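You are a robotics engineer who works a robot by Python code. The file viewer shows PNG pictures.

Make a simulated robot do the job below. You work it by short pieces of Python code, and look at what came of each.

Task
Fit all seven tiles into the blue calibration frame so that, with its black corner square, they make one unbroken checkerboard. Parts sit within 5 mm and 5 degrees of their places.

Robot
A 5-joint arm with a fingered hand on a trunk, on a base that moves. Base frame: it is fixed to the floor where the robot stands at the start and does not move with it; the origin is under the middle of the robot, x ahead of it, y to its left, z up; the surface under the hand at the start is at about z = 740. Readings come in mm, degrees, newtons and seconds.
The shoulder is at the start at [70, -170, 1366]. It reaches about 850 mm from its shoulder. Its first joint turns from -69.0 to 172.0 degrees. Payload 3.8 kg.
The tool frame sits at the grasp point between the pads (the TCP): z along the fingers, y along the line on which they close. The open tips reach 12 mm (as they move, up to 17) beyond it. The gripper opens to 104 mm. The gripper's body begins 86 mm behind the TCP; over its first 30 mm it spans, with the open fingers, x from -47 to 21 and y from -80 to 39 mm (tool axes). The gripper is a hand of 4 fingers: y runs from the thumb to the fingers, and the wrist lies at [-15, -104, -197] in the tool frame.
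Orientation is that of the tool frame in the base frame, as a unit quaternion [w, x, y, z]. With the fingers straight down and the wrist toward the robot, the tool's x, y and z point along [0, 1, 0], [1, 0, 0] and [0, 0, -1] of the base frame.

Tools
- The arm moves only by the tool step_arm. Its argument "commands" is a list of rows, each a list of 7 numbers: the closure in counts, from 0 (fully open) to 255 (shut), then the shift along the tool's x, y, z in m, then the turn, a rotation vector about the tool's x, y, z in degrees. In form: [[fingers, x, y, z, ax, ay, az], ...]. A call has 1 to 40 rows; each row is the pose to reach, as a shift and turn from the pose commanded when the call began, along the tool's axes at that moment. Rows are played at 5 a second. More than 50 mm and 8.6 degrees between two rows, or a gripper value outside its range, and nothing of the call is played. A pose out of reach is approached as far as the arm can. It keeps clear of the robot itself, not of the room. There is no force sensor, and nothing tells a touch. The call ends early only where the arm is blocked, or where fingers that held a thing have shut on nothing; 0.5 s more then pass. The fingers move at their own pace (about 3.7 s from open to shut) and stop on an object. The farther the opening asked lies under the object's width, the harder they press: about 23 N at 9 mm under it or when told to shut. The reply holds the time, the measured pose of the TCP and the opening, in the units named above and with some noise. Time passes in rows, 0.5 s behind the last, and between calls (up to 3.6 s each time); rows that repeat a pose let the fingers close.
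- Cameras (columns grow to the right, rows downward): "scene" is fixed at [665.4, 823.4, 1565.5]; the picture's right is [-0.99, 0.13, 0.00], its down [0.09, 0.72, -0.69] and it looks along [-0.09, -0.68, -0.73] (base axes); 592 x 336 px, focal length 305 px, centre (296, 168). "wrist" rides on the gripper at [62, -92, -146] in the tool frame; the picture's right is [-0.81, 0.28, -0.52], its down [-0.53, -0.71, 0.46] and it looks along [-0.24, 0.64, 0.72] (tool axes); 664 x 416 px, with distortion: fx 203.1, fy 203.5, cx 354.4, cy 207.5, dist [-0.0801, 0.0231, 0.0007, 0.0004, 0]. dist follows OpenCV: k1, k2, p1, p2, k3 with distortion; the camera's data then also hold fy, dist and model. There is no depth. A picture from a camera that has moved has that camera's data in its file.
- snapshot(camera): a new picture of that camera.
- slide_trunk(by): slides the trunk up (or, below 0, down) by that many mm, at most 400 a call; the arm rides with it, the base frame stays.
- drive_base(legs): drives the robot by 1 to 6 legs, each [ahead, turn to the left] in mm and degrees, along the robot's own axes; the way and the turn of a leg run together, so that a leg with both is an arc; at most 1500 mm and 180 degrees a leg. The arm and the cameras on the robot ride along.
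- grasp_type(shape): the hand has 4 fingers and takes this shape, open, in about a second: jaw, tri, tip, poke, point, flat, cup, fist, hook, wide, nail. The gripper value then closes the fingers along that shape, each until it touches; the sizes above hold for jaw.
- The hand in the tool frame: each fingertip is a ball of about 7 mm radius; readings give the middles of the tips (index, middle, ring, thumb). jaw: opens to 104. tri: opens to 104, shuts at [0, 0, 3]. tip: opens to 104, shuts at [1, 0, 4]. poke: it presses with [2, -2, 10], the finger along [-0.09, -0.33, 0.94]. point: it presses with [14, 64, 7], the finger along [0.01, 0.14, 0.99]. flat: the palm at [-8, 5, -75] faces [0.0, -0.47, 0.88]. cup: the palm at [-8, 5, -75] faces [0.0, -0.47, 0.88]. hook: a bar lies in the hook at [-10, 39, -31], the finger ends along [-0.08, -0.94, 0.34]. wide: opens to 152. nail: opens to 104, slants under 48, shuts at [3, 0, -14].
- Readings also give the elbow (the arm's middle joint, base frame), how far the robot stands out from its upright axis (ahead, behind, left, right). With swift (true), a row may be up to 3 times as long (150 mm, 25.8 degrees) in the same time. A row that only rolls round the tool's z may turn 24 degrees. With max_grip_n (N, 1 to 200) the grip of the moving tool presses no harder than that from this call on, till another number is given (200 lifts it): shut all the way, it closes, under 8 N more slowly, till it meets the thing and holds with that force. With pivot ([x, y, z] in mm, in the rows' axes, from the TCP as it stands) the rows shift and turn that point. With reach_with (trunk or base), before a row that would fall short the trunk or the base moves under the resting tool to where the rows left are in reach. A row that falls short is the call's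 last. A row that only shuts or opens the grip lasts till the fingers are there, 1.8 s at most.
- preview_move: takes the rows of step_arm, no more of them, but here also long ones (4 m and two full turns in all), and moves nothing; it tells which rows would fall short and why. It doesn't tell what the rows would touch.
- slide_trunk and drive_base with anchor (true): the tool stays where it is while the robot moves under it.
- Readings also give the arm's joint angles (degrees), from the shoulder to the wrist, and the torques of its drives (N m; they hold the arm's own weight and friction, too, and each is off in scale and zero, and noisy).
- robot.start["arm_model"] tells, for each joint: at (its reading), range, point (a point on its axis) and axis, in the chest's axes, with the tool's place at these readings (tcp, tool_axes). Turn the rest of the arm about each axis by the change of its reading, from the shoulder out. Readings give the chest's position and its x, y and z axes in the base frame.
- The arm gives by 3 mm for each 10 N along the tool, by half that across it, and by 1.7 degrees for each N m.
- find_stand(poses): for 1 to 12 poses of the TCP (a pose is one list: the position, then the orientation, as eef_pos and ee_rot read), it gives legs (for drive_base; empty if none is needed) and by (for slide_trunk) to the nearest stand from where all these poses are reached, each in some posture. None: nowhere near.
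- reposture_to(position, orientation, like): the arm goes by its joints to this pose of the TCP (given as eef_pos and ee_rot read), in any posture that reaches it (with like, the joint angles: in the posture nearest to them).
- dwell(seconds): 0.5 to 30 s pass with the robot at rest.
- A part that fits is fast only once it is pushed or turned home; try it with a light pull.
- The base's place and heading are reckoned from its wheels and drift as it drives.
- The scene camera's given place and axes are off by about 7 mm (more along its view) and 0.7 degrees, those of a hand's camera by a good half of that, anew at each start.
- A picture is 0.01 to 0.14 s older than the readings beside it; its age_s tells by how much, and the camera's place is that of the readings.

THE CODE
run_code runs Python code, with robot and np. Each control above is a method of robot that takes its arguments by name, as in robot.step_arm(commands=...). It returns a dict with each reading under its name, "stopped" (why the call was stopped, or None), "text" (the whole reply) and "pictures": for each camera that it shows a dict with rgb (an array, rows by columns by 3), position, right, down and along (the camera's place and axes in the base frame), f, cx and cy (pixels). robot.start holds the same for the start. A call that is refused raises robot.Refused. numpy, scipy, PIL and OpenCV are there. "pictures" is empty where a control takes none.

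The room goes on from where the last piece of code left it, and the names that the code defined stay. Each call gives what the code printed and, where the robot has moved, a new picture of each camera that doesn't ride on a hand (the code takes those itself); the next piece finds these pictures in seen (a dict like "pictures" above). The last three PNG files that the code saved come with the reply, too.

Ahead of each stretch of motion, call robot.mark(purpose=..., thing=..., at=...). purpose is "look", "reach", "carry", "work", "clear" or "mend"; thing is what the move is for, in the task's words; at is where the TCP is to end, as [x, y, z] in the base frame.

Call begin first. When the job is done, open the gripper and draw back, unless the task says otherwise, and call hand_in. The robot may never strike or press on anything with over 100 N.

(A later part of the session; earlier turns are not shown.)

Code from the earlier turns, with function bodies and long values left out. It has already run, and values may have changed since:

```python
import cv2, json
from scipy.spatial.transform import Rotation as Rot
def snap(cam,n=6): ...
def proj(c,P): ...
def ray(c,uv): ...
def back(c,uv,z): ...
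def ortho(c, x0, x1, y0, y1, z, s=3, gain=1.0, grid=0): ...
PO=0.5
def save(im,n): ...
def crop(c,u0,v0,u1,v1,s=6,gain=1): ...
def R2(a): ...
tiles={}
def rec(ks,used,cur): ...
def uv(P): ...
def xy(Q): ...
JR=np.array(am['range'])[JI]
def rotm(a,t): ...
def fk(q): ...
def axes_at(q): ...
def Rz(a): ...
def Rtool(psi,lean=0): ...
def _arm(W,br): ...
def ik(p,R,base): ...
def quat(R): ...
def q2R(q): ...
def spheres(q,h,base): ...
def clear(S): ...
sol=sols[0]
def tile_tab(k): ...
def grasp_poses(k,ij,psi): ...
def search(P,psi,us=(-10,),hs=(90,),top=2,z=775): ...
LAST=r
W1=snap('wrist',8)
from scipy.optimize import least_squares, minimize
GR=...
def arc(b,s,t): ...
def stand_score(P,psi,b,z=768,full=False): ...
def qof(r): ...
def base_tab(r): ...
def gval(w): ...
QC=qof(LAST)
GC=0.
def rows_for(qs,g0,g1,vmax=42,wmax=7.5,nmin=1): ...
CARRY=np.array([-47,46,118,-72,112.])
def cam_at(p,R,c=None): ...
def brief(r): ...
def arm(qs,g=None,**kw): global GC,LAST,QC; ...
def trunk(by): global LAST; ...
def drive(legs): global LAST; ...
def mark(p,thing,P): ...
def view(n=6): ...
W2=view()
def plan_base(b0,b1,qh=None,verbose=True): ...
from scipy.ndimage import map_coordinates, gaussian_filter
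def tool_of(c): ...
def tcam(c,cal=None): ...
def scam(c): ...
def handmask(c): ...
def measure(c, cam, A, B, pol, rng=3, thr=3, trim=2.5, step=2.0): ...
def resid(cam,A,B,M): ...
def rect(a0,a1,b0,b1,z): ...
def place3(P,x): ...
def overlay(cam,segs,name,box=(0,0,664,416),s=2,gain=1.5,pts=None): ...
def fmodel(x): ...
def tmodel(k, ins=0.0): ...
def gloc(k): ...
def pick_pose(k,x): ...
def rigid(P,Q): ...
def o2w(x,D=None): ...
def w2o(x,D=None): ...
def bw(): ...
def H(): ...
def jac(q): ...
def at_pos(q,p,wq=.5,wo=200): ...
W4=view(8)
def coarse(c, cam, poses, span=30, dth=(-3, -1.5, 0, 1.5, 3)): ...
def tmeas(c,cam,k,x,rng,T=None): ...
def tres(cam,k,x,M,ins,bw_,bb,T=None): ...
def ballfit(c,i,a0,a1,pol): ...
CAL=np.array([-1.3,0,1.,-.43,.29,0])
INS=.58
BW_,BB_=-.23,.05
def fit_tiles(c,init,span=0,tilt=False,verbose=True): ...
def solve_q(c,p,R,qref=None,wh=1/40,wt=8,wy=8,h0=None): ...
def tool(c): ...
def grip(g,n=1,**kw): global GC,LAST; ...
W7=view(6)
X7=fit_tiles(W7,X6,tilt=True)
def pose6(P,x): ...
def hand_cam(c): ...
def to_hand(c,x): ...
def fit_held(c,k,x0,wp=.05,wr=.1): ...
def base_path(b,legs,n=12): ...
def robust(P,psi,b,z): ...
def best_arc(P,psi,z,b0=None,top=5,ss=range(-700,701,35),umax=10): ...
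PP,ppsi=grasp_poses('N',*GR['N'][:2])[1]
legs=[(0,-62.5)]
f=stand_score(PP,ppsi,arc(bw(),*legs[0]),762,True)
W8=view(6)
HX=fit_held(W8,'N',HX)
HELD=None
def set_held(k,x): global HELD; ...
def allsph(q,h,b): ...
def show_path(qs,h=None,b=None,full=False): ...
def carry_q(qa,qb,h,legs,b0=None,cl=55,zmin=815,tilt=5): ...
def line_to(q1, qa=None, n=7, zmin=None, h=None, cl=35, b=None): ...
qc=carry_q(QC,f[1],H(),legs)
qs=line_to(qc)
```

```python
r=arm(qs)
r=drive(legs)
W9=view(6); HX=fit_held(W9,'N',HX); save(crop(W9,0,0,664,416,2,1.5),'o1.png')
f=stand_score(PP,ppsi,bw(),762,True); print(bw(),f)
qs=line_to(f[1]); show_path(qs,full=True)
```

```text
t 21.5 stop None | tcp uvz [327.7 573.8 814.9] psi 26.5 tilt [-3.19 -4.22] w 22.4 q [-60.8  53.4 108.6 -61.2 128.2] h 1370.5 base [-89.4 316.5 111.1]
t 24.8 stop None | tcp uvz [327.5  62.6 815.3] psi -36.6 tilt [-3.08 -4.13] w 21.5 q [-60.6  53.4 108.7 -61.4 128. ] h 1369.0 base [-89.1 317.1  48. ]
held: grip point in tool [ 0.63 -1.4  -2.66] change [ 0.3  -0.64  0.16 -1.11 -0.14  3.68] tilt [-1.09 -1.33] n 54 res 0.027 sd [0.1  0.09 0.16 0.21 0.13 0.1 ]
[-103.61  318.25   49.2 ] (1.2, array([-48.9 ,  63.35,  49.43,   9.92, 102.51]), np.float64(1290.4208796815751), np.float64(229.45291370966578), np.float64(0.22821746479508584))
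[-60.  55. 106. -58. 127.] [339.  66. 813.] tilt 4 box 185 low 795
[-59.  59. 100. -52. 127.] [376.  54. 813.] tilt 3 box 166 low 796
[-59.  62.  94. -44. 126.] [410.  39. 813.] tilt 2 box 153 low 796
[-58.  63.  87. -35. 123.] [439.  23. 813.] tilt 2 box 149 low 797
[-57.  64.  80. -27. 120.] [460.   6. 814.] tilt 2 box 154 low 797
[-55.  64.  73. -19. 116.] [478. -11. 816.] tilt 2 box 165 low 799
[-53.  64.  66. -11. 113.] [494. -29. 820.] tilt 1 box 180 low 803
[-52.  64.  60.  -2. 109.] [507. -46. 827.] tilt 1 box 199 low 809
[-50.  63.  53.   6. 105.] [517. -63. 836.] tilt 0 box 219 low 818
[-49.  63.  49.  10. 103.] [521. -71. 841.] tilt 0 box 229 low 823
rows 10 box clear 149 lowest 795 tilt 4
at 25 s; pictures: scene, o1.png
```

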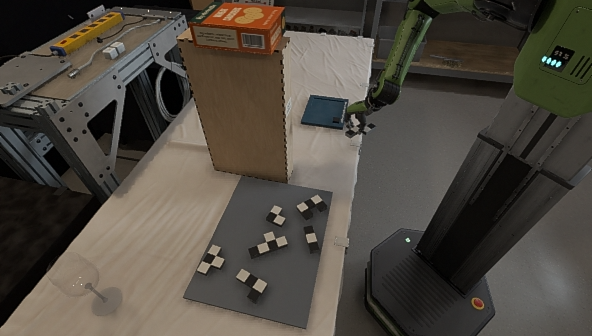

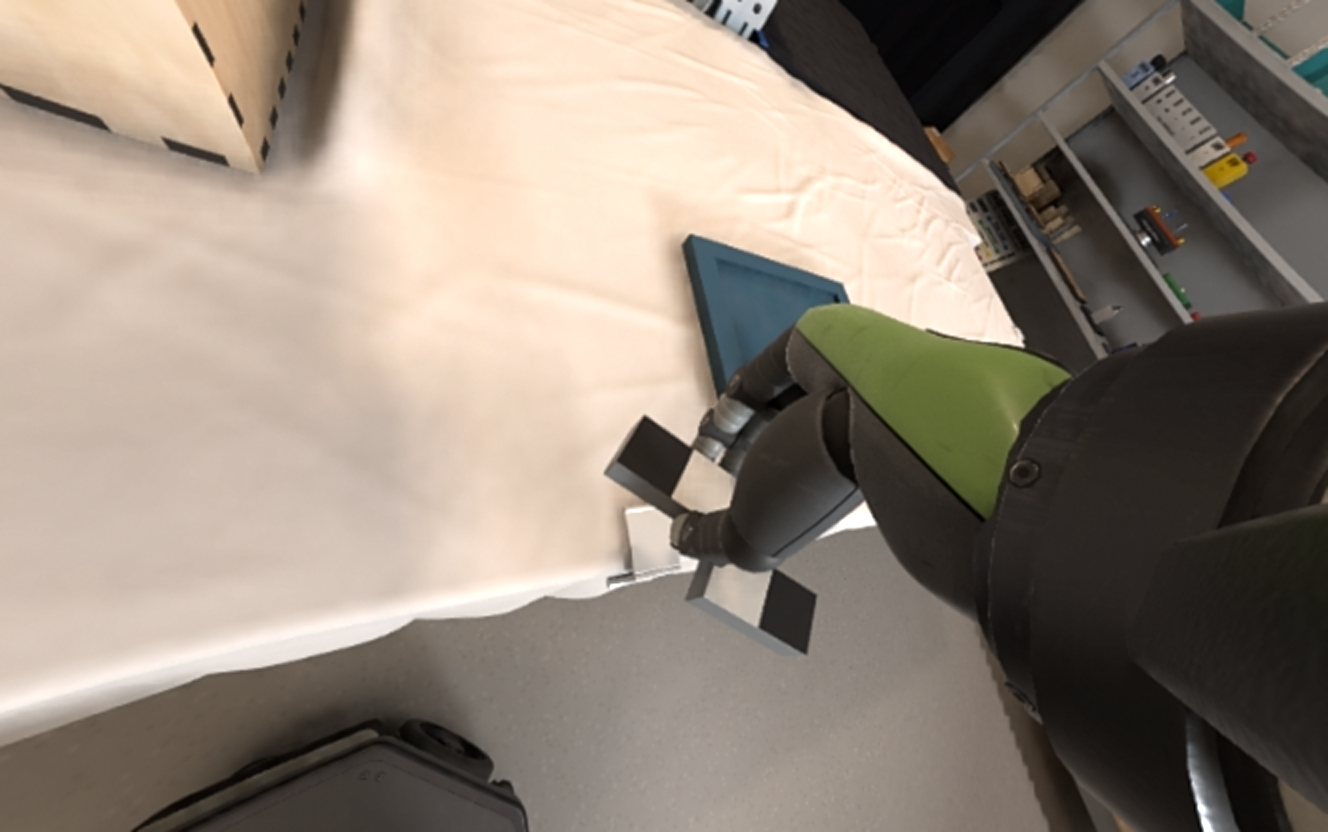

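```python
print(LAST['fingertips'])
def fedges(d):
    a,b,w,ho,hs,sq=d[:6]
    parts=[rect(-a,a,-b,b,0),rect(-a-w,a+w,-b-w,b+w,0),rect(-a-w,a+w,-b-w,b+w,-ho),rect(-56-sq,-56+sq,70-sq,70+sq,hs)]
    A=np.vstack([p[0] for p in parts]);B=np.vstack([p[1] for p in parts]); return A,B
FN=np.tile(np.array([[0,-1,0],[1,0,0],[0,1,0],[-1,0,0.]]),(4,1)); FKIND=np.repeat(np.arange(4),4)
def solid_mask(cam,cells,T,x,grow=3,th=18):
    m=np.zeros((416,664),np.uint8)
    for c in cells:
        P=T(np.array([[c[0]*28+a,c[1]*28+b,z] for a in(-14,14) for b in(-14,14) for z in(0,-th)],float),x); p=proj(cam,P)
        if np.abs(p).max()<3000: cv2.fillConvexPoly(m,cv2.convexHull(np.round(p-.5).astype(np.int32)),1)
    return cv2.dilate(m,np.ones((2*grow+1,2*grow+1),np.uint8))
def keep(M,mask): ok=mask[np.clip(M[2][:,1].astype(int),0,415),np.clip(M[2][:,0].astype(int),0,663)]==0; return tuple(m[ok] for m in M)
def fmeas(c,cam,x,d,rng,occ=None):
    A,B=[place3(t,x) for t in fedges(d)]; n=FN@Rz(x[3]).T; facing=((cam['position']-A)*n).sum(1)>0
    M=measure(c,cam,A,B,-np.ones(16),rng,thr=2.5,trim=3)
    use=np.where(FKIND==0,True,np.where(FKIND==2,facing,~facing)); ok=use[M[0]]; M=tuple(m[ok] for m in M)
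    sq=solid_mask(cam,[(-2,2.5)],place3,x+[0,0,d[4],0],2); ok=(FKIND[M[0]]==3)|(sq[M[2][:,1].astype(int),M[2][:,0].astype(int)]==0); M=tuple(m[ok] for m in M)
    return M if occ is None else keep(M,occ)
FD=np.array([70.3,84.3,21,12,10,13.4]); xs=[np.array([465.2,-110.6,753.6,-.15]),np.array([462.5,-109.4,755,-.06])]; cs=[W1,W2]
y=np.r_[FD,xs[0],0,0,xs[1],0,0]
for rng in(6,3,2):
    cams=lambda y:[tcam(c,CAL+np.r_[0,0,0,y[10+6*i:12+6*i],0]) for i,c in enumerate(cs)]
    Ms=[fmeas(c,cm,y[6+6*i:10+6*i],y[:6],rng) for i,(c,cm) in enumerate(zip(cs,cams(y)))]
    def f(y): return np.concatenate([resid(cm,*[place3(t,y[6+6*i:10+6*i]) for t in fedges(y[:6])],Ms[i])-np.array([.03,.15,.15,.03])[FKIND[Ms[i][0]]] for i,cm in enumerate(cams(y))]+[[(y[1]-y[0]-14)*30,(y[5]-13.4)*3,(y[8]-y[14])*.5],y[10:12]*2,y[16:18]*2])
    s=least_squares(f,y,loss='soft_l1',f_scale=.15); y=s.x
print(y[:6],y[6:12],y[12:],np.median(np.abs(s.fun)))
for i,cm in enumerate(cams(y)):
    E=[place3(t,y[6+6*i:10+6*i]) for t in fedges(y[:6])]; rr=resid(cm,*E,Ms[i]); print({int(e):(int((Ms[i][0]==e).sum()),round(float(np.median(rr[Ms[i][0]==e])),2)) for e in np.unique(Ms[i][0])})
    overlay(cm,[(*E,(255,255,0))],'o%d.png'%(i+1),(0,110,330,416),4,1.8,Ms[i][2])
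yF=y
```

```text
[[8.3, 16.4, 4.3], [-10.1, 14.4, 3.9], [-25.2, -4.8, -65.1], [2.3, -21.6, 2.4]]
[ 66.62  80.62  19.03 -18.54  15.95  13.41] [ 464.52 -110.45  777.03   -0.03    0.5     0.09] [ 455.76 -120.68  785.51   -0.11   -1.81    1.3 ] 0.10740735059343018
{0: (61, 0.16), 1: (78, -0.03), 2: (52, 0.22), 3: (60, -0.08), 4: (64, 0.06), 5: (97, 0.17), 6: (83, 0.07), 7: (66, 0.25), 14: (2, 1.09), 15: (6, -0.06)}
{0: (63, 0.07), 1: (28, -0.08), 3: (34, 0.04), 5: (36, 0.24), 8: (72, 0.06), 11: (41, 0.16)}
at 25 s; pictures: o1.png, o2.png
```

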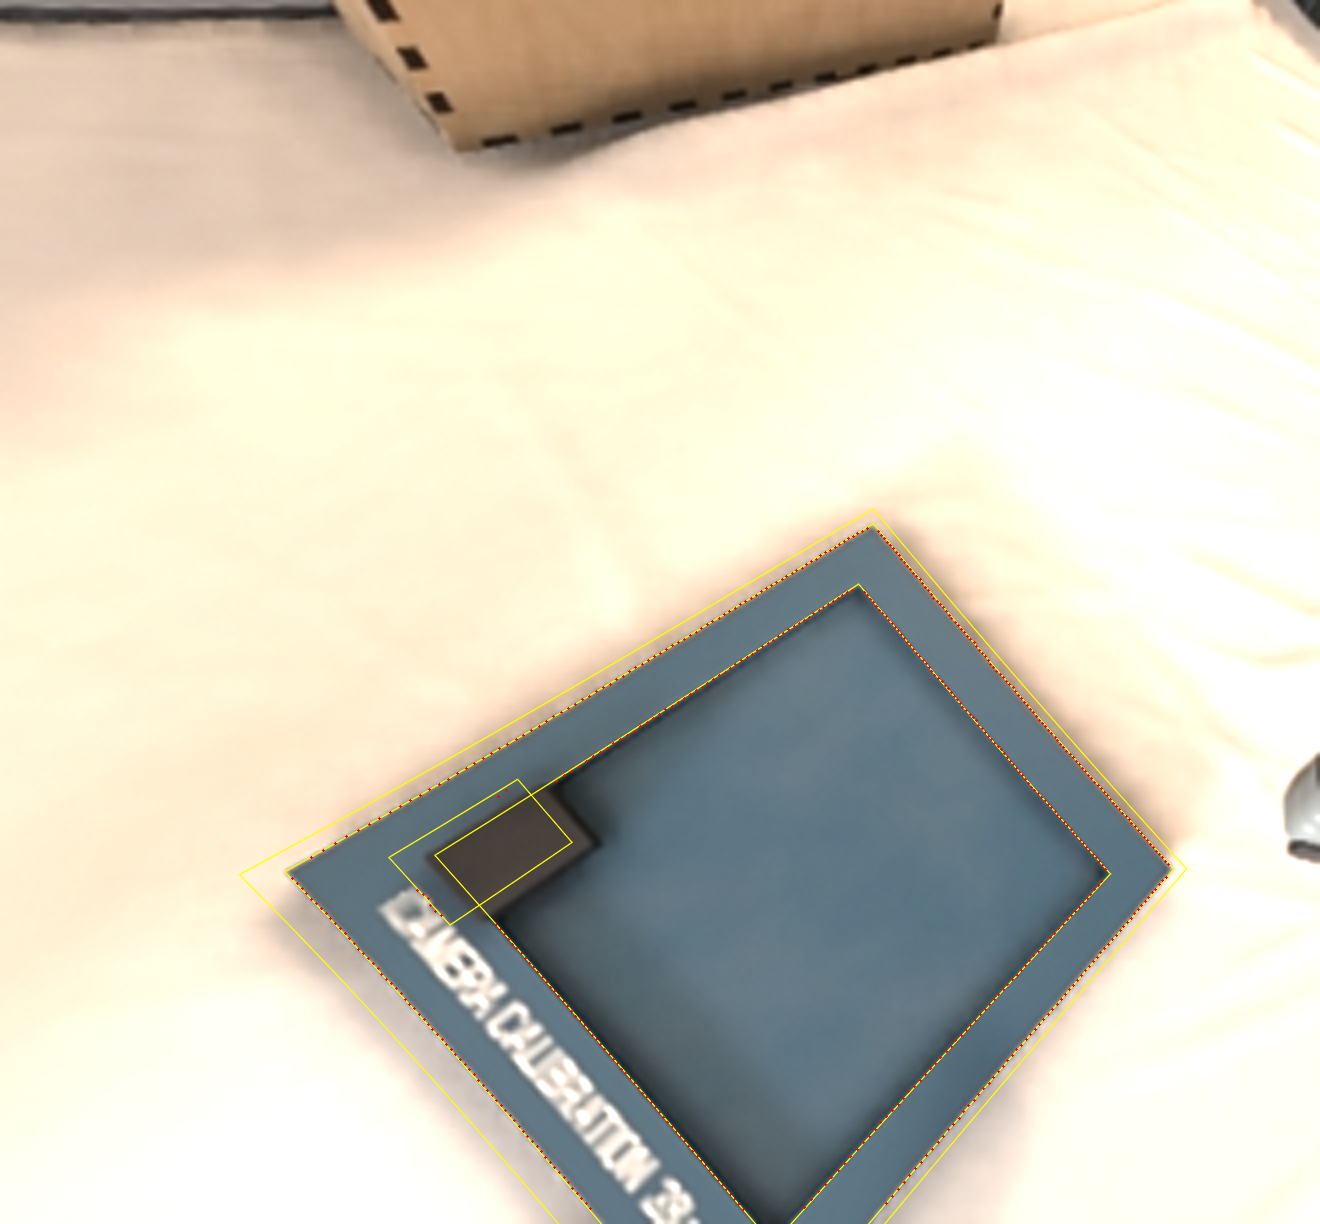

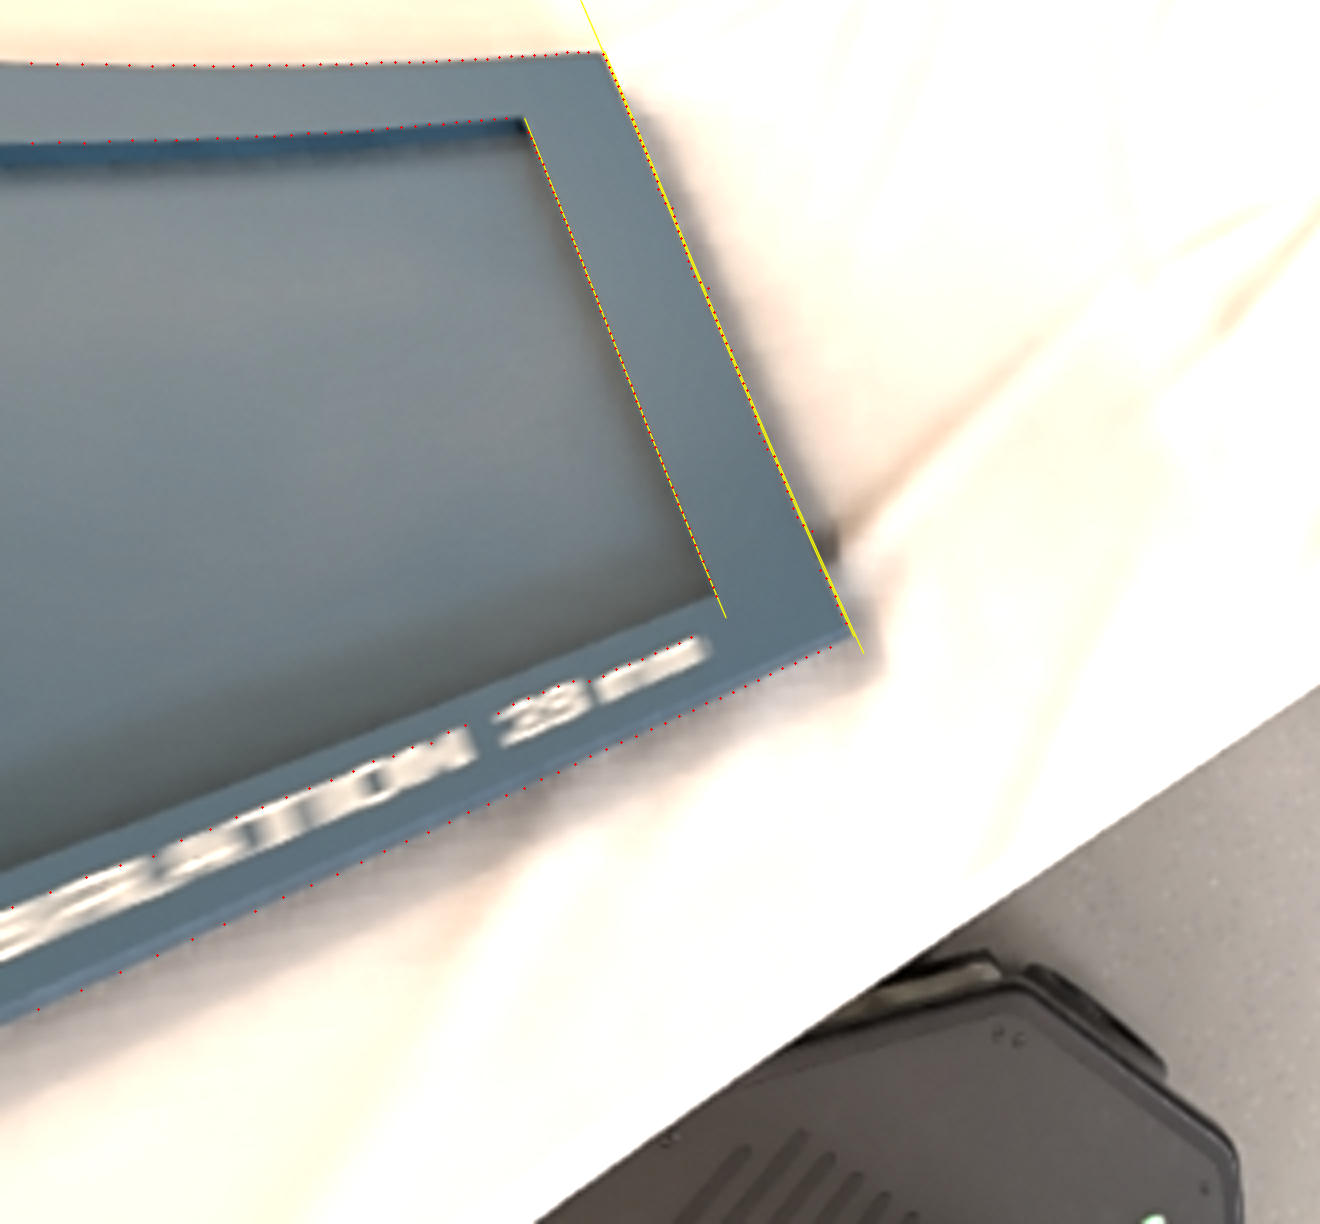

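```python
FB=np.array([.03,.18,.18,.03])
def overlay(cam,segs,name,box=(0,0,664,416),s=2,gain=1.5,pts=None):
    im=crop(cam,*box,s,gain).copy()
    for A,B,col in segs:
        for a,b in zip(A,B):
            P=a+(b-a)*np.linspace(0,1,24)[:,None]; d=P-cam['position']; P=P[(d@cam['along'])/np.linalg.norm(d,axis=1)>.4]
            if len(P)>1: cv2.polylines(im,[np.round(((proj(cam,P)-box[:2])*s-.5)*16).astype(np.int32)],False,col,1,cv2.LINE_AA,4)
    if pts is not None:
        for p in (pts-box[:2])*s-.5: cv2.circle(im,(int(round(p[0])),int(round(p[1]))),1,(255,0,0),-1)
    save(im,name)
sub=lambda M,ok:tuple(m[ok] for m in M)
y=np.r_[FD,xs[0],0,0,xs[1],0,0]
for rng in(6,4,2.5,2,1.5):
    Ms=[fmeas(c,cm,y[6+6*i:10+6*i],y[:6],rng) for i,(c,cm) in enumerate(zip(cs,cams(y)))]
    if rng>3: Ms=[sub(M,np.isin(FKIND[M[0]],(1,2))) for M in Ms]
    def f(y): return np.concatenate([resid(cm,*[place3(t,y[6+6*i:10+6*i]) for t in fedges(y[:6])],Ms[i])-FB[FKIND[Ms[i][0]]] for i,cm in enumerate(cams(y))]+[np.tile(np.r_[(y[1]-y[0]-14)*3,(y[5]-13.4)*1,(y[6:9]-y[12:15])*.1,(y[0]-70.4)*.2,(y[3]-12)*.1,(y[4]-10)*.01,(y[2]-20.5)*(1 if rng>3 else .01),y[10:12]*1,y[16:18]*1],12)])
    s=least_squares(f,y,loss='soft_l1',f_scale=.15); y=s.x
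print(y[:6],y[6:12],y[12:],np.median(np.abs(s.fun)))
for i,cm in enumerate(cams(y)):
    E=[place3(t,y[6+6*i:10+6*i]) for t in fedges(y[:6])]; rr=resid(cm,*E,Ms[i]); print({int(e):(int((Ms[i][0]==e).sum()),round(float(np.median(rr[Ms[i][0]==e])),2)) for e in np.unique(Ms[i][0])})
    overlay(cm,[(*E,(255,255,0))],'o%d.png'%(i+1),(0,110,330,416),4,1.8,Ms[i][2])
yF=y
```

```text
[68.36 82.57 19.63 12.05  4.38 13.4 ] [ 464.28 -110.59  766.65   -0.07    0.53    0.02] [ 463.22 -112.24  765.22   -0.18   -0.02    0.66] 0.11272069562589979
{0: (63, 0.08), 1: (80, -0.02), 2: (52, 0.13), 3: (59, -0.11), 4: (66, 0.03), 5: (100, 0.26), 6: (85, 0.04), 7: (67, 0.34), 14: (11, 0.04), 15: (11, 0.01)}
{0: (66, 0.17), 1: (31, 0.02), 3: (39, 0.0), 5: (39, 0.27), 8: (79, -0.08), 11: (53, 0.21)}
at 25 s; pictures: o1.png, o2.png
```

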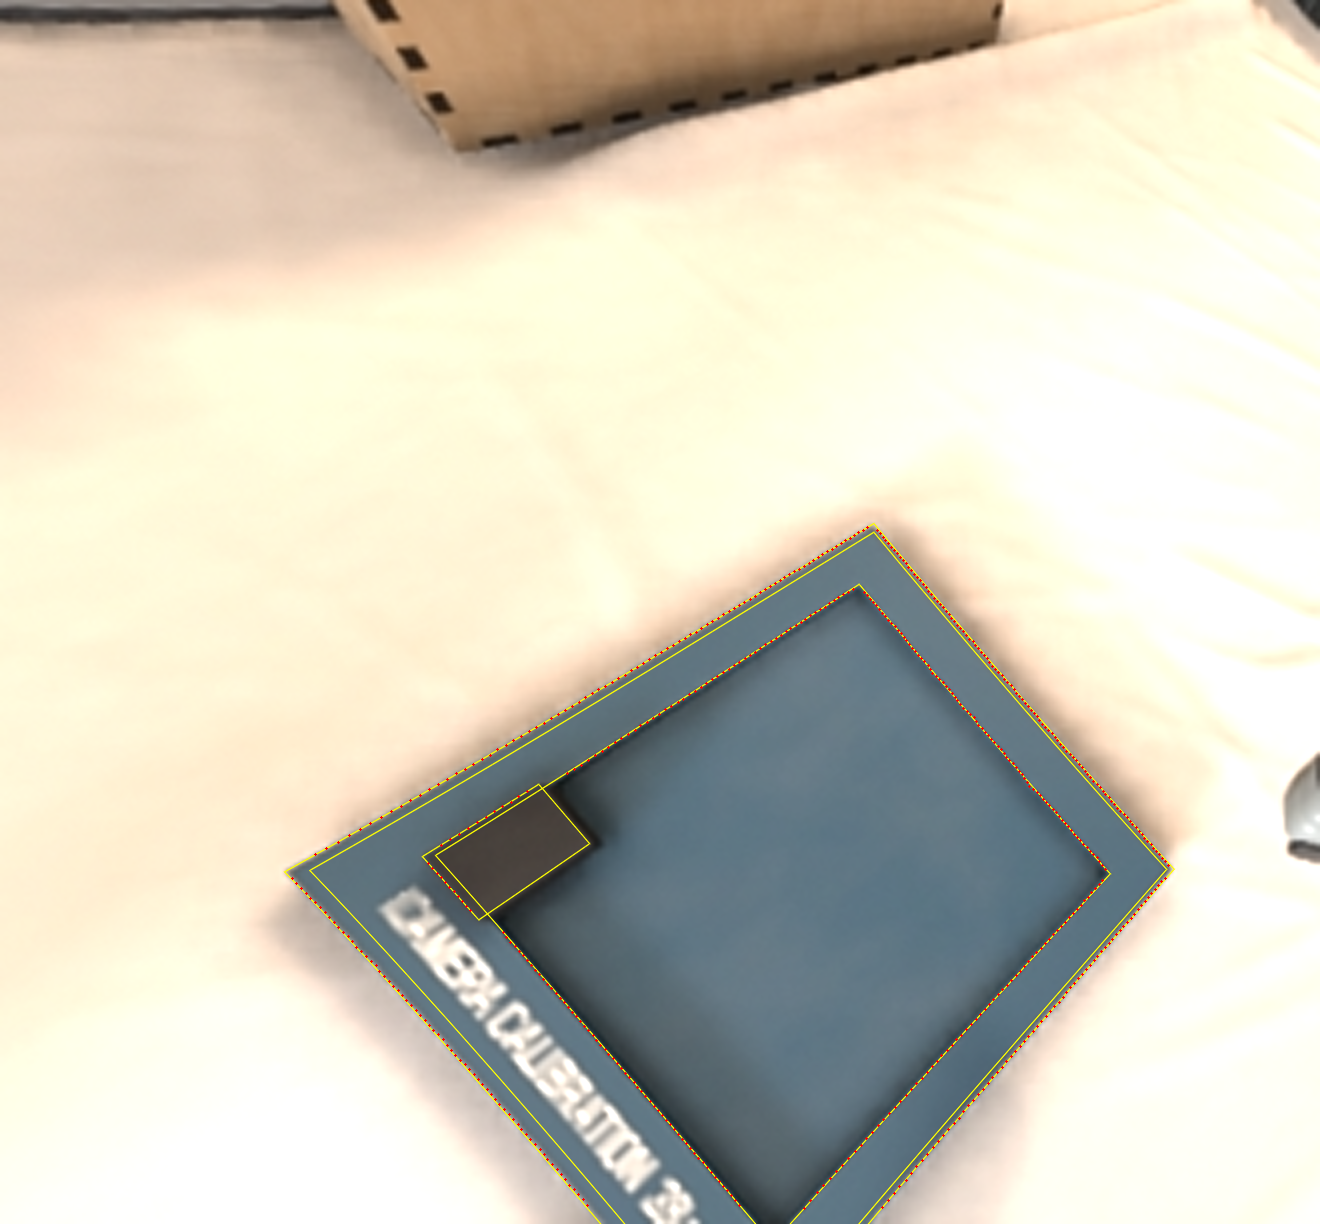

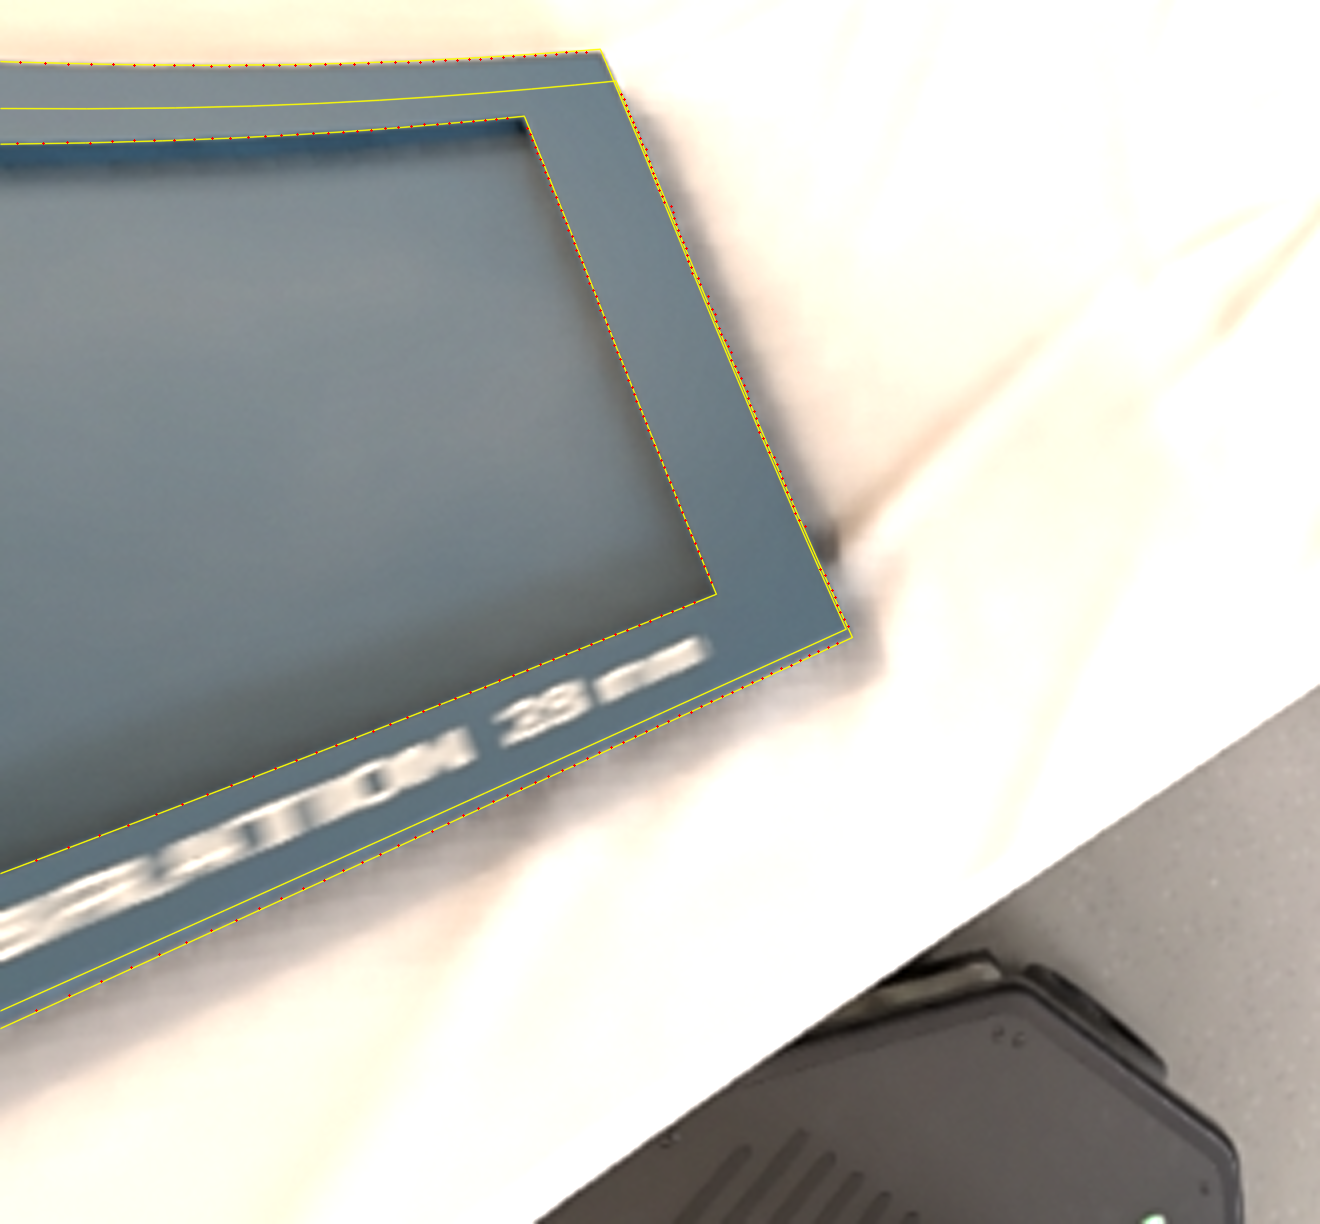

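```python
FD=np.array([70.6,84.6,20.1,12.5,8,13.4]); FW=np.array([464.5,-110.5,754,-.1])
def fit_frame(c,x0,occ=None,span=0,wz=.05,wt=1.5,d=None,verbose=True):
    d=FD if d is None else d; cam=tcam(c); x=np.array(x0,float)
    if 'g' not in c: c['g']=c['rgb'].mean(2); c['m']=handmask(c)
    if span:
        rgb=c['rgb']; sc=np.clip((rgb[...,2]-rgb[...,0])/(rgb.mean(2)+5),-.15,.15); sc[c['m']>0]=0
        if occ is not None: sc[occ>0]=0
        Ps=[];Wt=[]
        for e,w in((-8,1),(-3,1),(3,-1),(8,-1)):
            A,B=rect(-90.7-e,90.7+e,-104.7-e,104.7+e,0)
            for a,b in zip(A,B): Ps+=list(np.linspace(a,b,20)); Wt+=[w]*20
        Ps=np.array(Ps); D=np.array([[a,b,0] for a in np.arange(-span,span+1,2.) for b in np.arange(-span,span+1,2.)]); best=(-1e9,)
        for t in(-3,-1.5,0,1.5,3):
            p=proj(cam,place3(Ps,x+[0,0,0,t])[None]+D[:,None])-PO; s=(map_coordinates(sc,[p[...,1],p[...,0]],order=1)*Wt).sum(1)
            if s.max()>best[0]: best=(s.max(),np.r_[D[s.argmax()],t])
        x=x+best[1]
    y=np.r_[x,0,0]; cm=lambda y:tcam(c,CAL+np.r_[0,0,0,y[4:6],0])
    for rng in((7,4,2.5,2,1.5) if span else(4,2.5,1.5)):
        M=fmeas(c,cm(y),y[:4],d,rng,occ)
        if rng>3: M=sub(M,np.isin(FKIND[M[0]],(1,2)))
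        def f(y):
            r_=resid(cm(y),*[place3(t,y[:4]) for t in fedges(d)],M)-FB[FKIND[M[0]]]
            return np.r_[r_/(1+(r_/.2)**2)**.25,(y[2]-x0[2])*wz*(10 if rng>3 else 1),y[4:]*wt*(10 if rng>3 else 1),(y[:4]-x)*.002]
        s=least_squares(f,y); y=s.x
    if verbose: print('frame',y,'res',np.median(np.abs(s.fun)).round(3),{int(e):(int((M[0]==e).sum()),round(float(np.median(s.fun[:len(M[0])][M[0]==e])),2)) for e in np.unique(M[0])})
    c['F']=y[:4]; c['Fcam']=cm(y); c['FM']=M; c['Ft']=y[4:]; return y[:4]
def held_mask(c,k,hx): return solid_mask(hand_cam(c),tiles[k]['cells'],pose6,hx)
def slot(k,off=(0,0,0)):
    r,i,j,_=sol[k]; ij=GR[k][0]; g=np.array([ij[0]*28-56,ij[1]*28-70.]); o=np.array([i*28-56,j*28-70.])
    return np.array([*(g+R2(off[2])@(o-g)+off[:2]),FD[4],90*r+off[2]])
def comp(F,s): return np.r_[place3(s[:3],F),F[3]+s[3]]
def tool_for(x,hx,level=1.):
    Rh=Rot.from_rotvec(np.radians(hx[3:])).as_matrix(); R=Rz(x[3])@Rh.T; return x[:3]-R@hx[:3],R
F=fit_frame(W9,w2o(FW),held_mask(W9,'N',HX),span=40,wz=1); print(w2o(FW))
overlay(W9['Fcam'],[(*[place3(t,F) for t in fedges(FD)],(255,255,0))],'o1.png',(280,90,460,240),5,1.8,W9['FM'][2])
p,R=tool_for(comp(F,slot('N')),HX); q,dh=solve_q(W9,p,R); qs=line_to(q); show_path(qs)
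```

```text
frame [ 466.18 -121.06  754.29   -1.2     0.42    0.24] res 0.078 {1: (82, 0.01), 2: (13, 0.47), 4: (8, -0.24), 5: (102, -0.0), 10: (71, -0.07)}
[ 469.9  -123.47  754.     -1.3 ]
q [-51.24  65.05  51.79   9.54 102.05] dq [  8.76  12.07 -56.34  70.94 -25.45] trunk -87.2 left over mm [-0.  0.  0.] deg [-0. -0. -0.]
rows 10 box clear 149 lowest 795 tilt 4
at 25 s; pictures: o1.png
```

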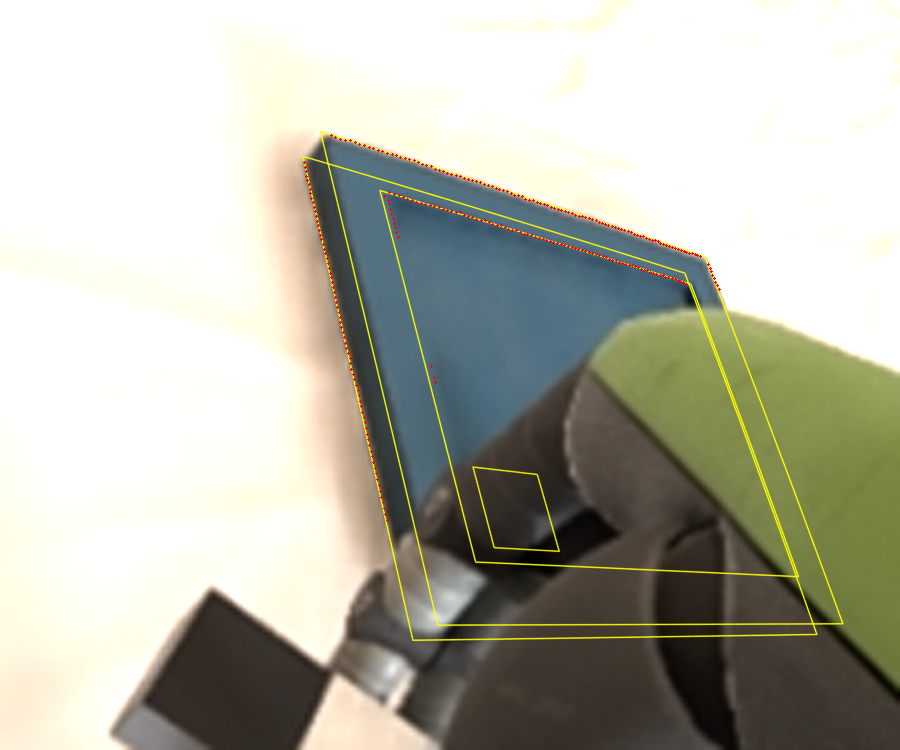

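```python
mark('carry','N-shaped tile',p)
r=arm(qs)
W10=view(8); HX=fit_held(W10,'N',HX); F=fit_frame(W10,F,held_mask(W10,'N',HX),span=10)
p,R=tool_for(comp(F,slot('N')),HX); q,dh=solve_q(W10,p,R); print(p,tool(W10))
overlay(W10['Fcam'],[(*[place3(t,F) for t in fedges(FD)],(255,255,0))],'o1.png',(150,150,550,416),3,1.8,W10['FM'][2])
r=trunk(p[2]-tool(W10)[2]+22)
W11=view(8); HX=fit_held(W11,'N',HX); F=fit_frame(W11,F,held_mask(W11,'N',HX),span=6)
p,R=tool_for(comp(F,slot('N')),HX); q,dh=solve_q(W11,p,R); print(p,tool(W11))
overlay(W11['Fcam'],[(*[place3(t,F) for t in fedges(FD)],(255,255,0))],'o2.png',(150,150,550,416),3,1.8,W11['FM'][2])
save(crop(W11,150,150,550,416,3,1.8),'o3.png')
```

```text
t 27.3 stop None | tcp uvz [525.  -80.3 845.9] psi 1.7 tilt [-1.07 -1.46] w 21.7 q [-51.6  65.2  51.8  10.  102.3] h 1369.0 base [-89.2 316.8  48. ]
held: grip point in tool [ 0.14 -1.89 -3.42] change [-0.48 -0.49 -0.76 -0.45  0.85 -4.11] tilt [-2.05 -1.67] n 46 res 0.046 sd [0.11 0.11 0.19 0.23 0.14 0.11]
frame [ 467.67 -119.9   755.17   -0.9     0.05    0.58] res 0.174 {0: (44, 0.21), 1: (5, 0.23), 2: (54, 0.36), 3: (28, -0.02), 4: (46, -0.19), 5: (10, 0.08), 6: (88, -0.12), 7: (13, 0.06), 12: (2, -0.5)}
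q [-53.28  66.26  55.47   3.91 106.65] dq [-2.03  1.22  3.68 -5.63  4.59] trunk -86.7 left over mm [-0.  0.  0.] deg [-0. -0.  0.]
[526.11 -79.11 759.7 ] [526.1  -80.89 846.     1.78  -1.16  -1.49]
t 28.6 stop None | tcp uvz [524.4 -79.7 781.8] psi 1.7 tilt [-1.07 -1.46] w 21.7 q [-51.4  65.   51.8   9.8 102.1] h 1305.9 base [-89.6 317.2  48. ]
held: grip point in tool [ 0.81 -2.17 -5.39] change [ 0.67 -0.28 -1.97 -0.32  0.6   0.3 ] tilt [-2.63 -2.  ] n 46 res 0.058 sd [0.11 0.11 0.21 0.26 0.14 0.13]
frame [ 464.95 -122.6   757.06   -0.92    0.01   -0.04] res 0.154 {0: (51, 0.28), 1: (21, -0.15), 2: (40, 0.38), 4: (58, -0.16), 5: (30, 0.09), 6: (84, -0.07), 12: (5, -0.52), 15: (5, 0.01)}
q [-54.26  66.94  55.49   4.29 107.  ] dq [-3.01  1.89  3.71 -5.26  4.95] trunk -25.1 left over mm [-0.  0.  0.] deg [-0. -0.  0.]
[523.56 -82.62 759.65] [523.97 -81.32 781.37   1.59  -1.26  -1.39]
at 29 s; pictures: scene, o1.png, o2.png, o3.png
```

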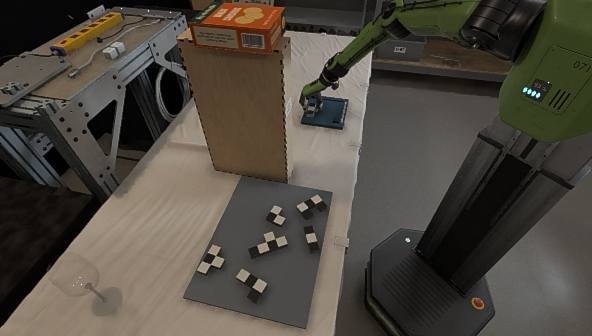

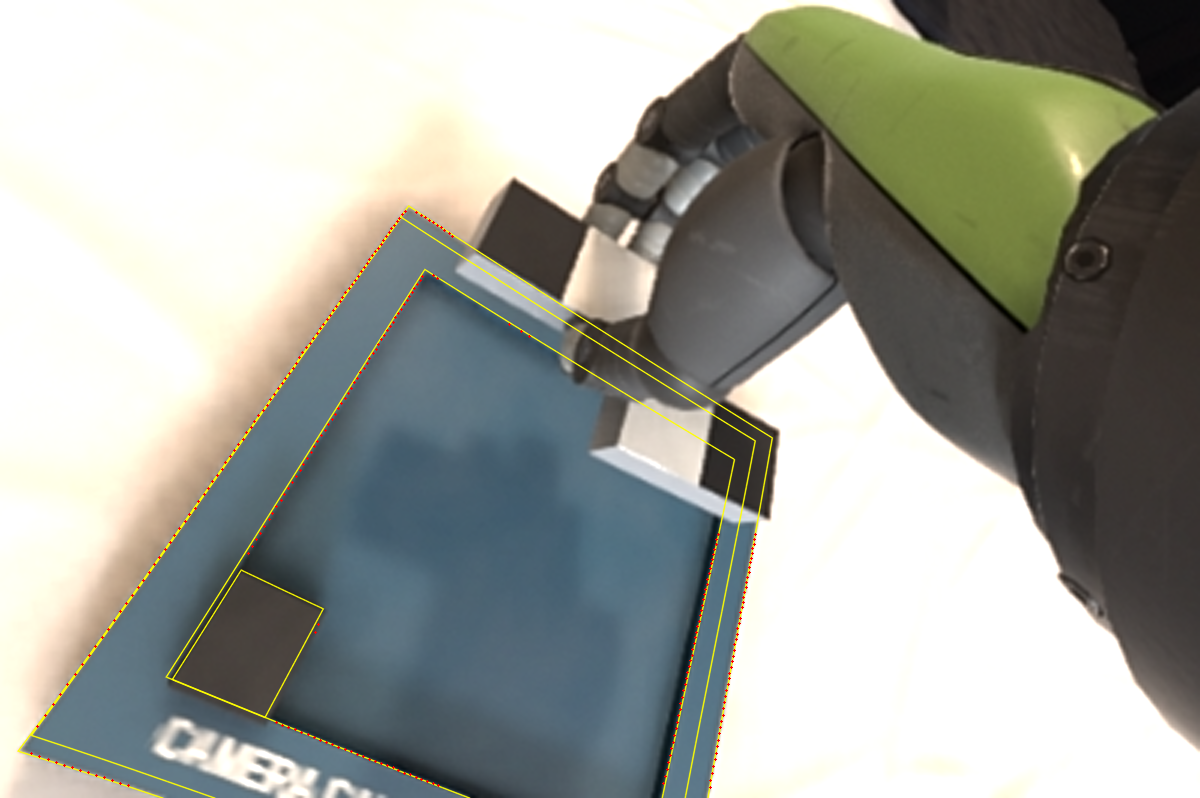

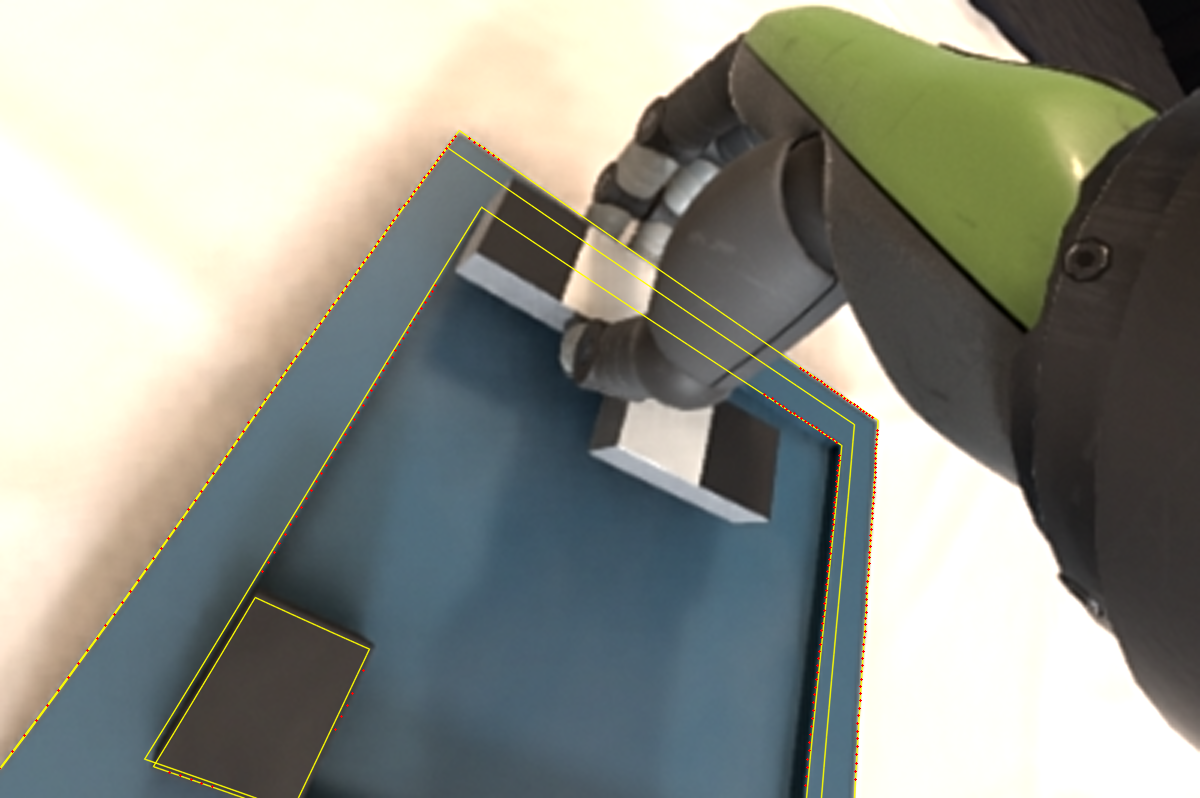

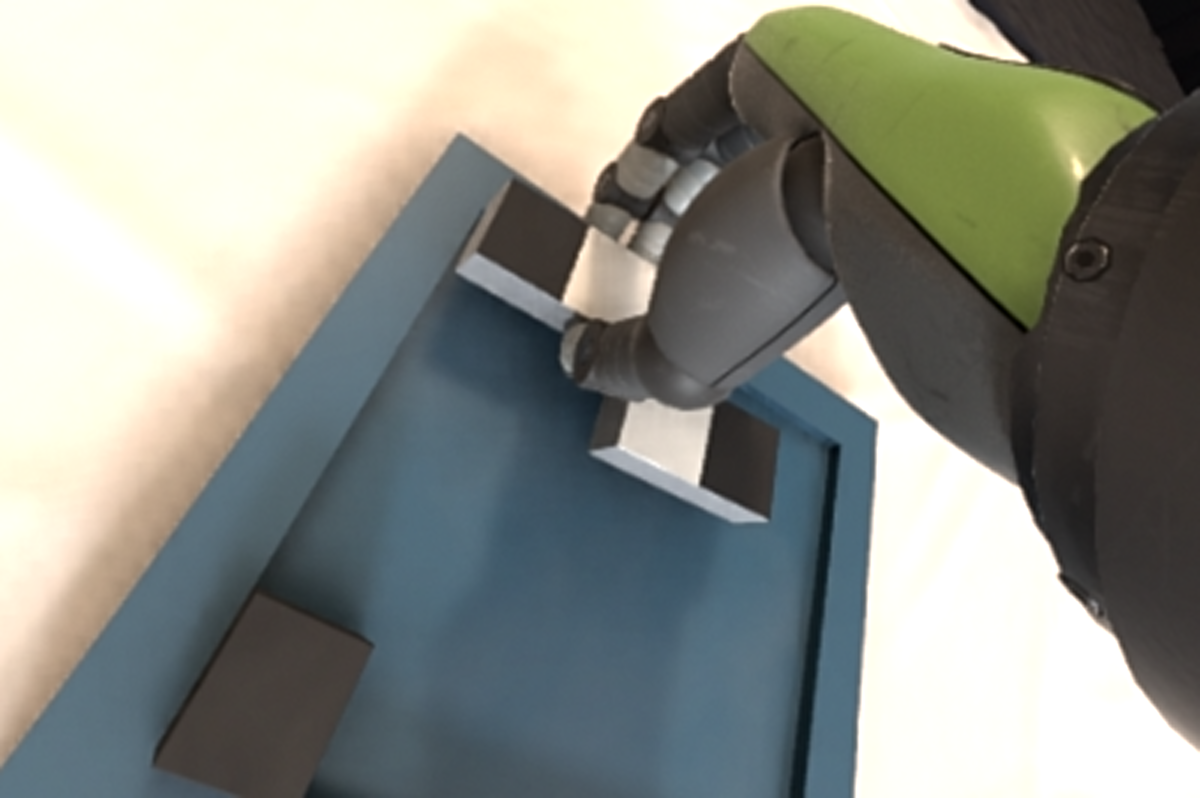

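```python
from scipy.spatial import cKDTree
from scipy.ndimage import spline_filter
GAM=2.2
def handmask(c):
    m=np.zeros((416,664),np.uint8)
    cv2.fillPoly(m,[np.array([(664,145),(540,178),(420,148),(394,160),(366,176),(364,200),(372,222),(365,238),(362,262),(366,282),(378,289),(392,286),(432,254),(452,292),(485,316),(500,360),(555,416),(664,416)])],1)
    ft=np.array(c['r']['fingertips']); cc=cam_at(np.zeros(3),np.eye(3))
    for i,(root,w) in {0:((366,190),19),1:((384,206),19),3:((372,270),27)}.items():
        cv2.line(m,tuple(int(t) for t in proj(cc,ft[i])),root,1,w)
    if ft[3][1]<-26: cv2.circle(m,(378,274),23,1,-1); cv2.line(m,tuple(int(t)+d for t,d in zip(proj(cc,ft[3]),(0,3))),(372,279),1,33)
    m[:3]=1;m[-3:]=1;m[:,:3]=1;m[:,-3:]=1
    return m
def prep(c):
    if c.get('gam')!=GAM:
        c['g']=c['rgb'].mean(2); c['m']=handmask(c); c['lin']=spline_filter(((c['rgb']/255)**GAM)@[.3,.59,.11],3); c['gam']=GAM
DIM=dict(ins=.58,th=18.,a=70.3,w=20.4,ho=13.,hs=9.,sq=13.4)
def tile_geom(k,D):
    ins,th=D['ins'],D['th']; t=tiles[k]; cs={tuple(c):w for c,w in zip(t['cells'].tolist(),t['col'])}; E=[];bx=[]; dz=np.array([0,0,-th])
    for c,w in cs.items():
        o=np.array([c[0]*28,c[1]*28,0.]); h=14-ins; bx.append((o+[-h,-h,-th],o+[h,h,0]))
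        for d in((1,0),(0,1),(-1,0),(0,-1)):
            n=np.array([*d,0.]); e=np.array([-d[1],d[0],0.])
            if (c[0]+d[0],c[1]+d[1]) in cs:
                if w=='W': E.append((o+n*14-e*h,o+n*14+e*h,1,0)); bx.append((o+n*14+[-h,-h,-th],o+n*14+[h,h,0]))
                continue
            ends=[]
            for sg in(-1,1):
                nb=(c[0]+sg*int(e[0]),c[1]+sg*int(e[1])); L=h if nb not in cs else 14+ins if (nb[0]+d[0],nb[1]+d[1]) in cs else 14; ends.append(o+n*h+e*sg*L)
            E.append((*ends,1 if w=='W' else -1,1)); E.append((ends[0]+dz,ends[1]+dz,0,2))
            if nb not in cs or (nb[0]+d[0],nb[1]+d[1]) in cs: E.append((ends[1],ends[1]+dz,0,3 if nb not in cs else 9))
    return [np.array(x) for x in zip(*E)]+[bx]
def frame_geom(D):
    a,w,ho,hs,sq=[D[k] for k in('a','w','ho','hs','sq')]; b=a+14; dp=D['th']-hs; E=[]
    for (A,B),pol,kd in[(rect(-a,a,-b,b,0),-1,4),(rect(-a-w,a+w,-b-w,b+w,0),0,5),(rect(-a-w,a+w,-b-w,b+w,-ho),-1,6),(rect(-56-sq,-56+sq,70-sq,70+sq,hs),0,7),(rect(-a,a,-b,b,-dp),0,9),(rect(-56-sq,-56+sq,70-sq,70+sq,-dp),0,9)]:
        E+=[(p,q,pol,kd) for p,q in zip(A,B)]
    bx=[([-a-w,-b-w,-ho],[a+w,b+w,-dp]),([-a-w,-b-w,-ho],[-a,b+w,0]),([a,-b-w,-ho],[a+w,b+w,0]),([-a-w,-b-w,-ho],[a+w,-b,0]),([-a-w,b,-ho],[a+w,b+w,0]),([-56-sq,70-sq,-dp],[-56+sq,70+sq,hs])]
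    return [np.array(x) for x in zip(*E)]+[[(np.array(l,float),np.array(h,float)) for l,h in bx]]
_gc={}
def geom(k,D):
    key=(k,)+tuple(D[x] for x in(('ins','th') if k!='F' else D))
    if key not in _gc:
        if len(_gc)>3000: _gc.clear()
        _gc[key]=frame_geom(D) if k=='F' else tile_geom(k,D)
    return _gc[key]
def smeasure(c,cam,bodies,D,rng,step=1.2):
    prep(c); S={}; allp=[];alle=[]
    for k,(R,t) in bodies.items():
        A,B,pol,kd,_=geom(k,D); I=[];T=[]
        for i in range(len(A)):
            n=max(2,int(np.linalg.norm(B[i]-A[i])/step)); I+=[i]*n; T+=list((np.arange(n)+.5)/n)
        I=np.array(I);T=np.array(T); P=(A[I]+(B[I]-A[I])*T[:,None])@R.T+t; d=P-cam['position']; vis=(d@cam['along'])/np.linalg.norm(d,axis=1)>.45
        for k2,(R2_,t2) in bodies.items():
            o=(cam['position']-t2)@R2_; dd=d@R2_+1e-9
            for lo,hi in geom(k2,D)[4]:
                t1=(lo+.02-o)/dd;t3=(hi-.02-o)/dd; tn=np.minimum(t1,t3).max(1);tf=np.maximum(t1,t3).min(1); vis&=~((tn<tf)&(tn<1)&(tf>0))
        I,T,P=I[vis],T[vis],P[vis]; p=proj(cam,P); e=proj(cam,P+(B[I]-A[I])@R.T*1e-3)-p; e/=np.linalg.norm(e,axis=1)[:,None]+1e-12
        S[k]=(I,T,p,e); allp.append(p); alle.append(e)
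    allp=np.vstack(allp); tree=cKDTree(allp); out={}
    for k,(I,T,p,e) in S.items():
        A,B,pol,kd,_=geom(k,D); n=np.c_[e[:,1],-e[:,0]]
        if not len(I): continue
        ok=np.array([np.abs((allp[j]-a)@b).max()<.5 for a,b,j in zip(p,n,tree.query_ball_point(p,2.4))])&(kd[I]!=9)
        I,T,p,n=I[ok],T[ok],p[ok],n[ok]
        s=np.arange(-rng-.75,rng+.76,.125); X=p[:,None]+n[:,None]*s[None,:,None]-PO
        pr=np.clip(map_coordinates(c['lin'],[X[...,1],X[...,0]],order=3,prefilter=False,mode='nearest'),1e-5,None); pg=255*pr**(1/GAM)
        g=pr[:,12:]-pr[:,:-12]; gg=(pg[:,12:]-pg[:,:-12])/1.5; ss=s[6:-6]; pl_=pol[I]
        sg=np.where(pl_==0,np.sign(gg[np.arange(len(I)),np.abs(gg).argmax(1)]),pl_)[:,None]; g=g*sg; gg=gg*sg; j=g.argmax(1); gm=g.max(1)
        wgt=np.clip(g-.7*gm[:,None],0,None)*(np.abs(ss[None]-ss[j][:,None])<1.1); off=(wgt*ss).sum(1)/(wgt.sum(1)+1e-12); m=p+n*off[:,None]; st=gg.max(1)
        ok=(j>2)&(j<len(ss)-3)&(st>5)&(map_coordinates(c['m'],[m[:,1]-.5,m[:,0]-.5],order=0,cval=1)==0)
        out[k]=tuple(x[ok] for x in(I,T,m,n,np.clip(st/25,0,1)))
    return out
def sres(cam,k,body,D,M):
    A,B=geom(k,D)[:2]; R,t=body; return resid(cam,A@R.T+t,B@R.T+t,M)
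rob=lambda r:r/(1+(r/.25)**2)**.35
b4=lambda x:(Rz(x[3]),np.array(x[:3]))
b6=lambda x:(Rot.from_rotvec(np.radians(x[3:])).as_matrix(),np.array(x[:3]))
# test of the gamma and the tile's measures on the mat
for GAM in(1.8,2.2,2.6):
    c=W4; ks=list(c['X']); y=np.r_[763.7,0,0,.58,18,0,np.concatenate([c['X'][k][[0,1,3]] for k in ks])]
    un=lambda y:(tcam(c,CAL+np.r_[0,0,0,y[1:3],0]),{k:b4(np.r_[y[6+3*i:8+3*i],y[0],y[8+3*i]]) for i,k in enumerate(ks)},dict(DIM,ins=y[3],th=y[4]))
    for it in range(2):
        Ms=smeasure(c,*un(y),1.75)
        def f(y):
            cm,bs,D=un(y); return np.concatenate([rob(sres(cm,k,bs[k],D,M)-y[5]*geom(k,D)[2][M[0]])*M[4] for k,M in Ms.items()])
        s=least_squares(f,y); y=s.x
    print(GAM,y[:6],np.median(np.abs(s.fun)),len(s.fun))
```

```text
1.8 [763.47   0.2    0.07   0.52  15.86  -0.02] 0.05264921956134609 1336
2.2 [763.47   0.22   0.07   0.53  15.86   0.04] 0.05708185375077116 1335
2.6 [763.47   0.24   0.08   0.54  15.83   0.09] 0.063122182061621 1334
at 29 s; pictures: none, as the robot has not moved
```

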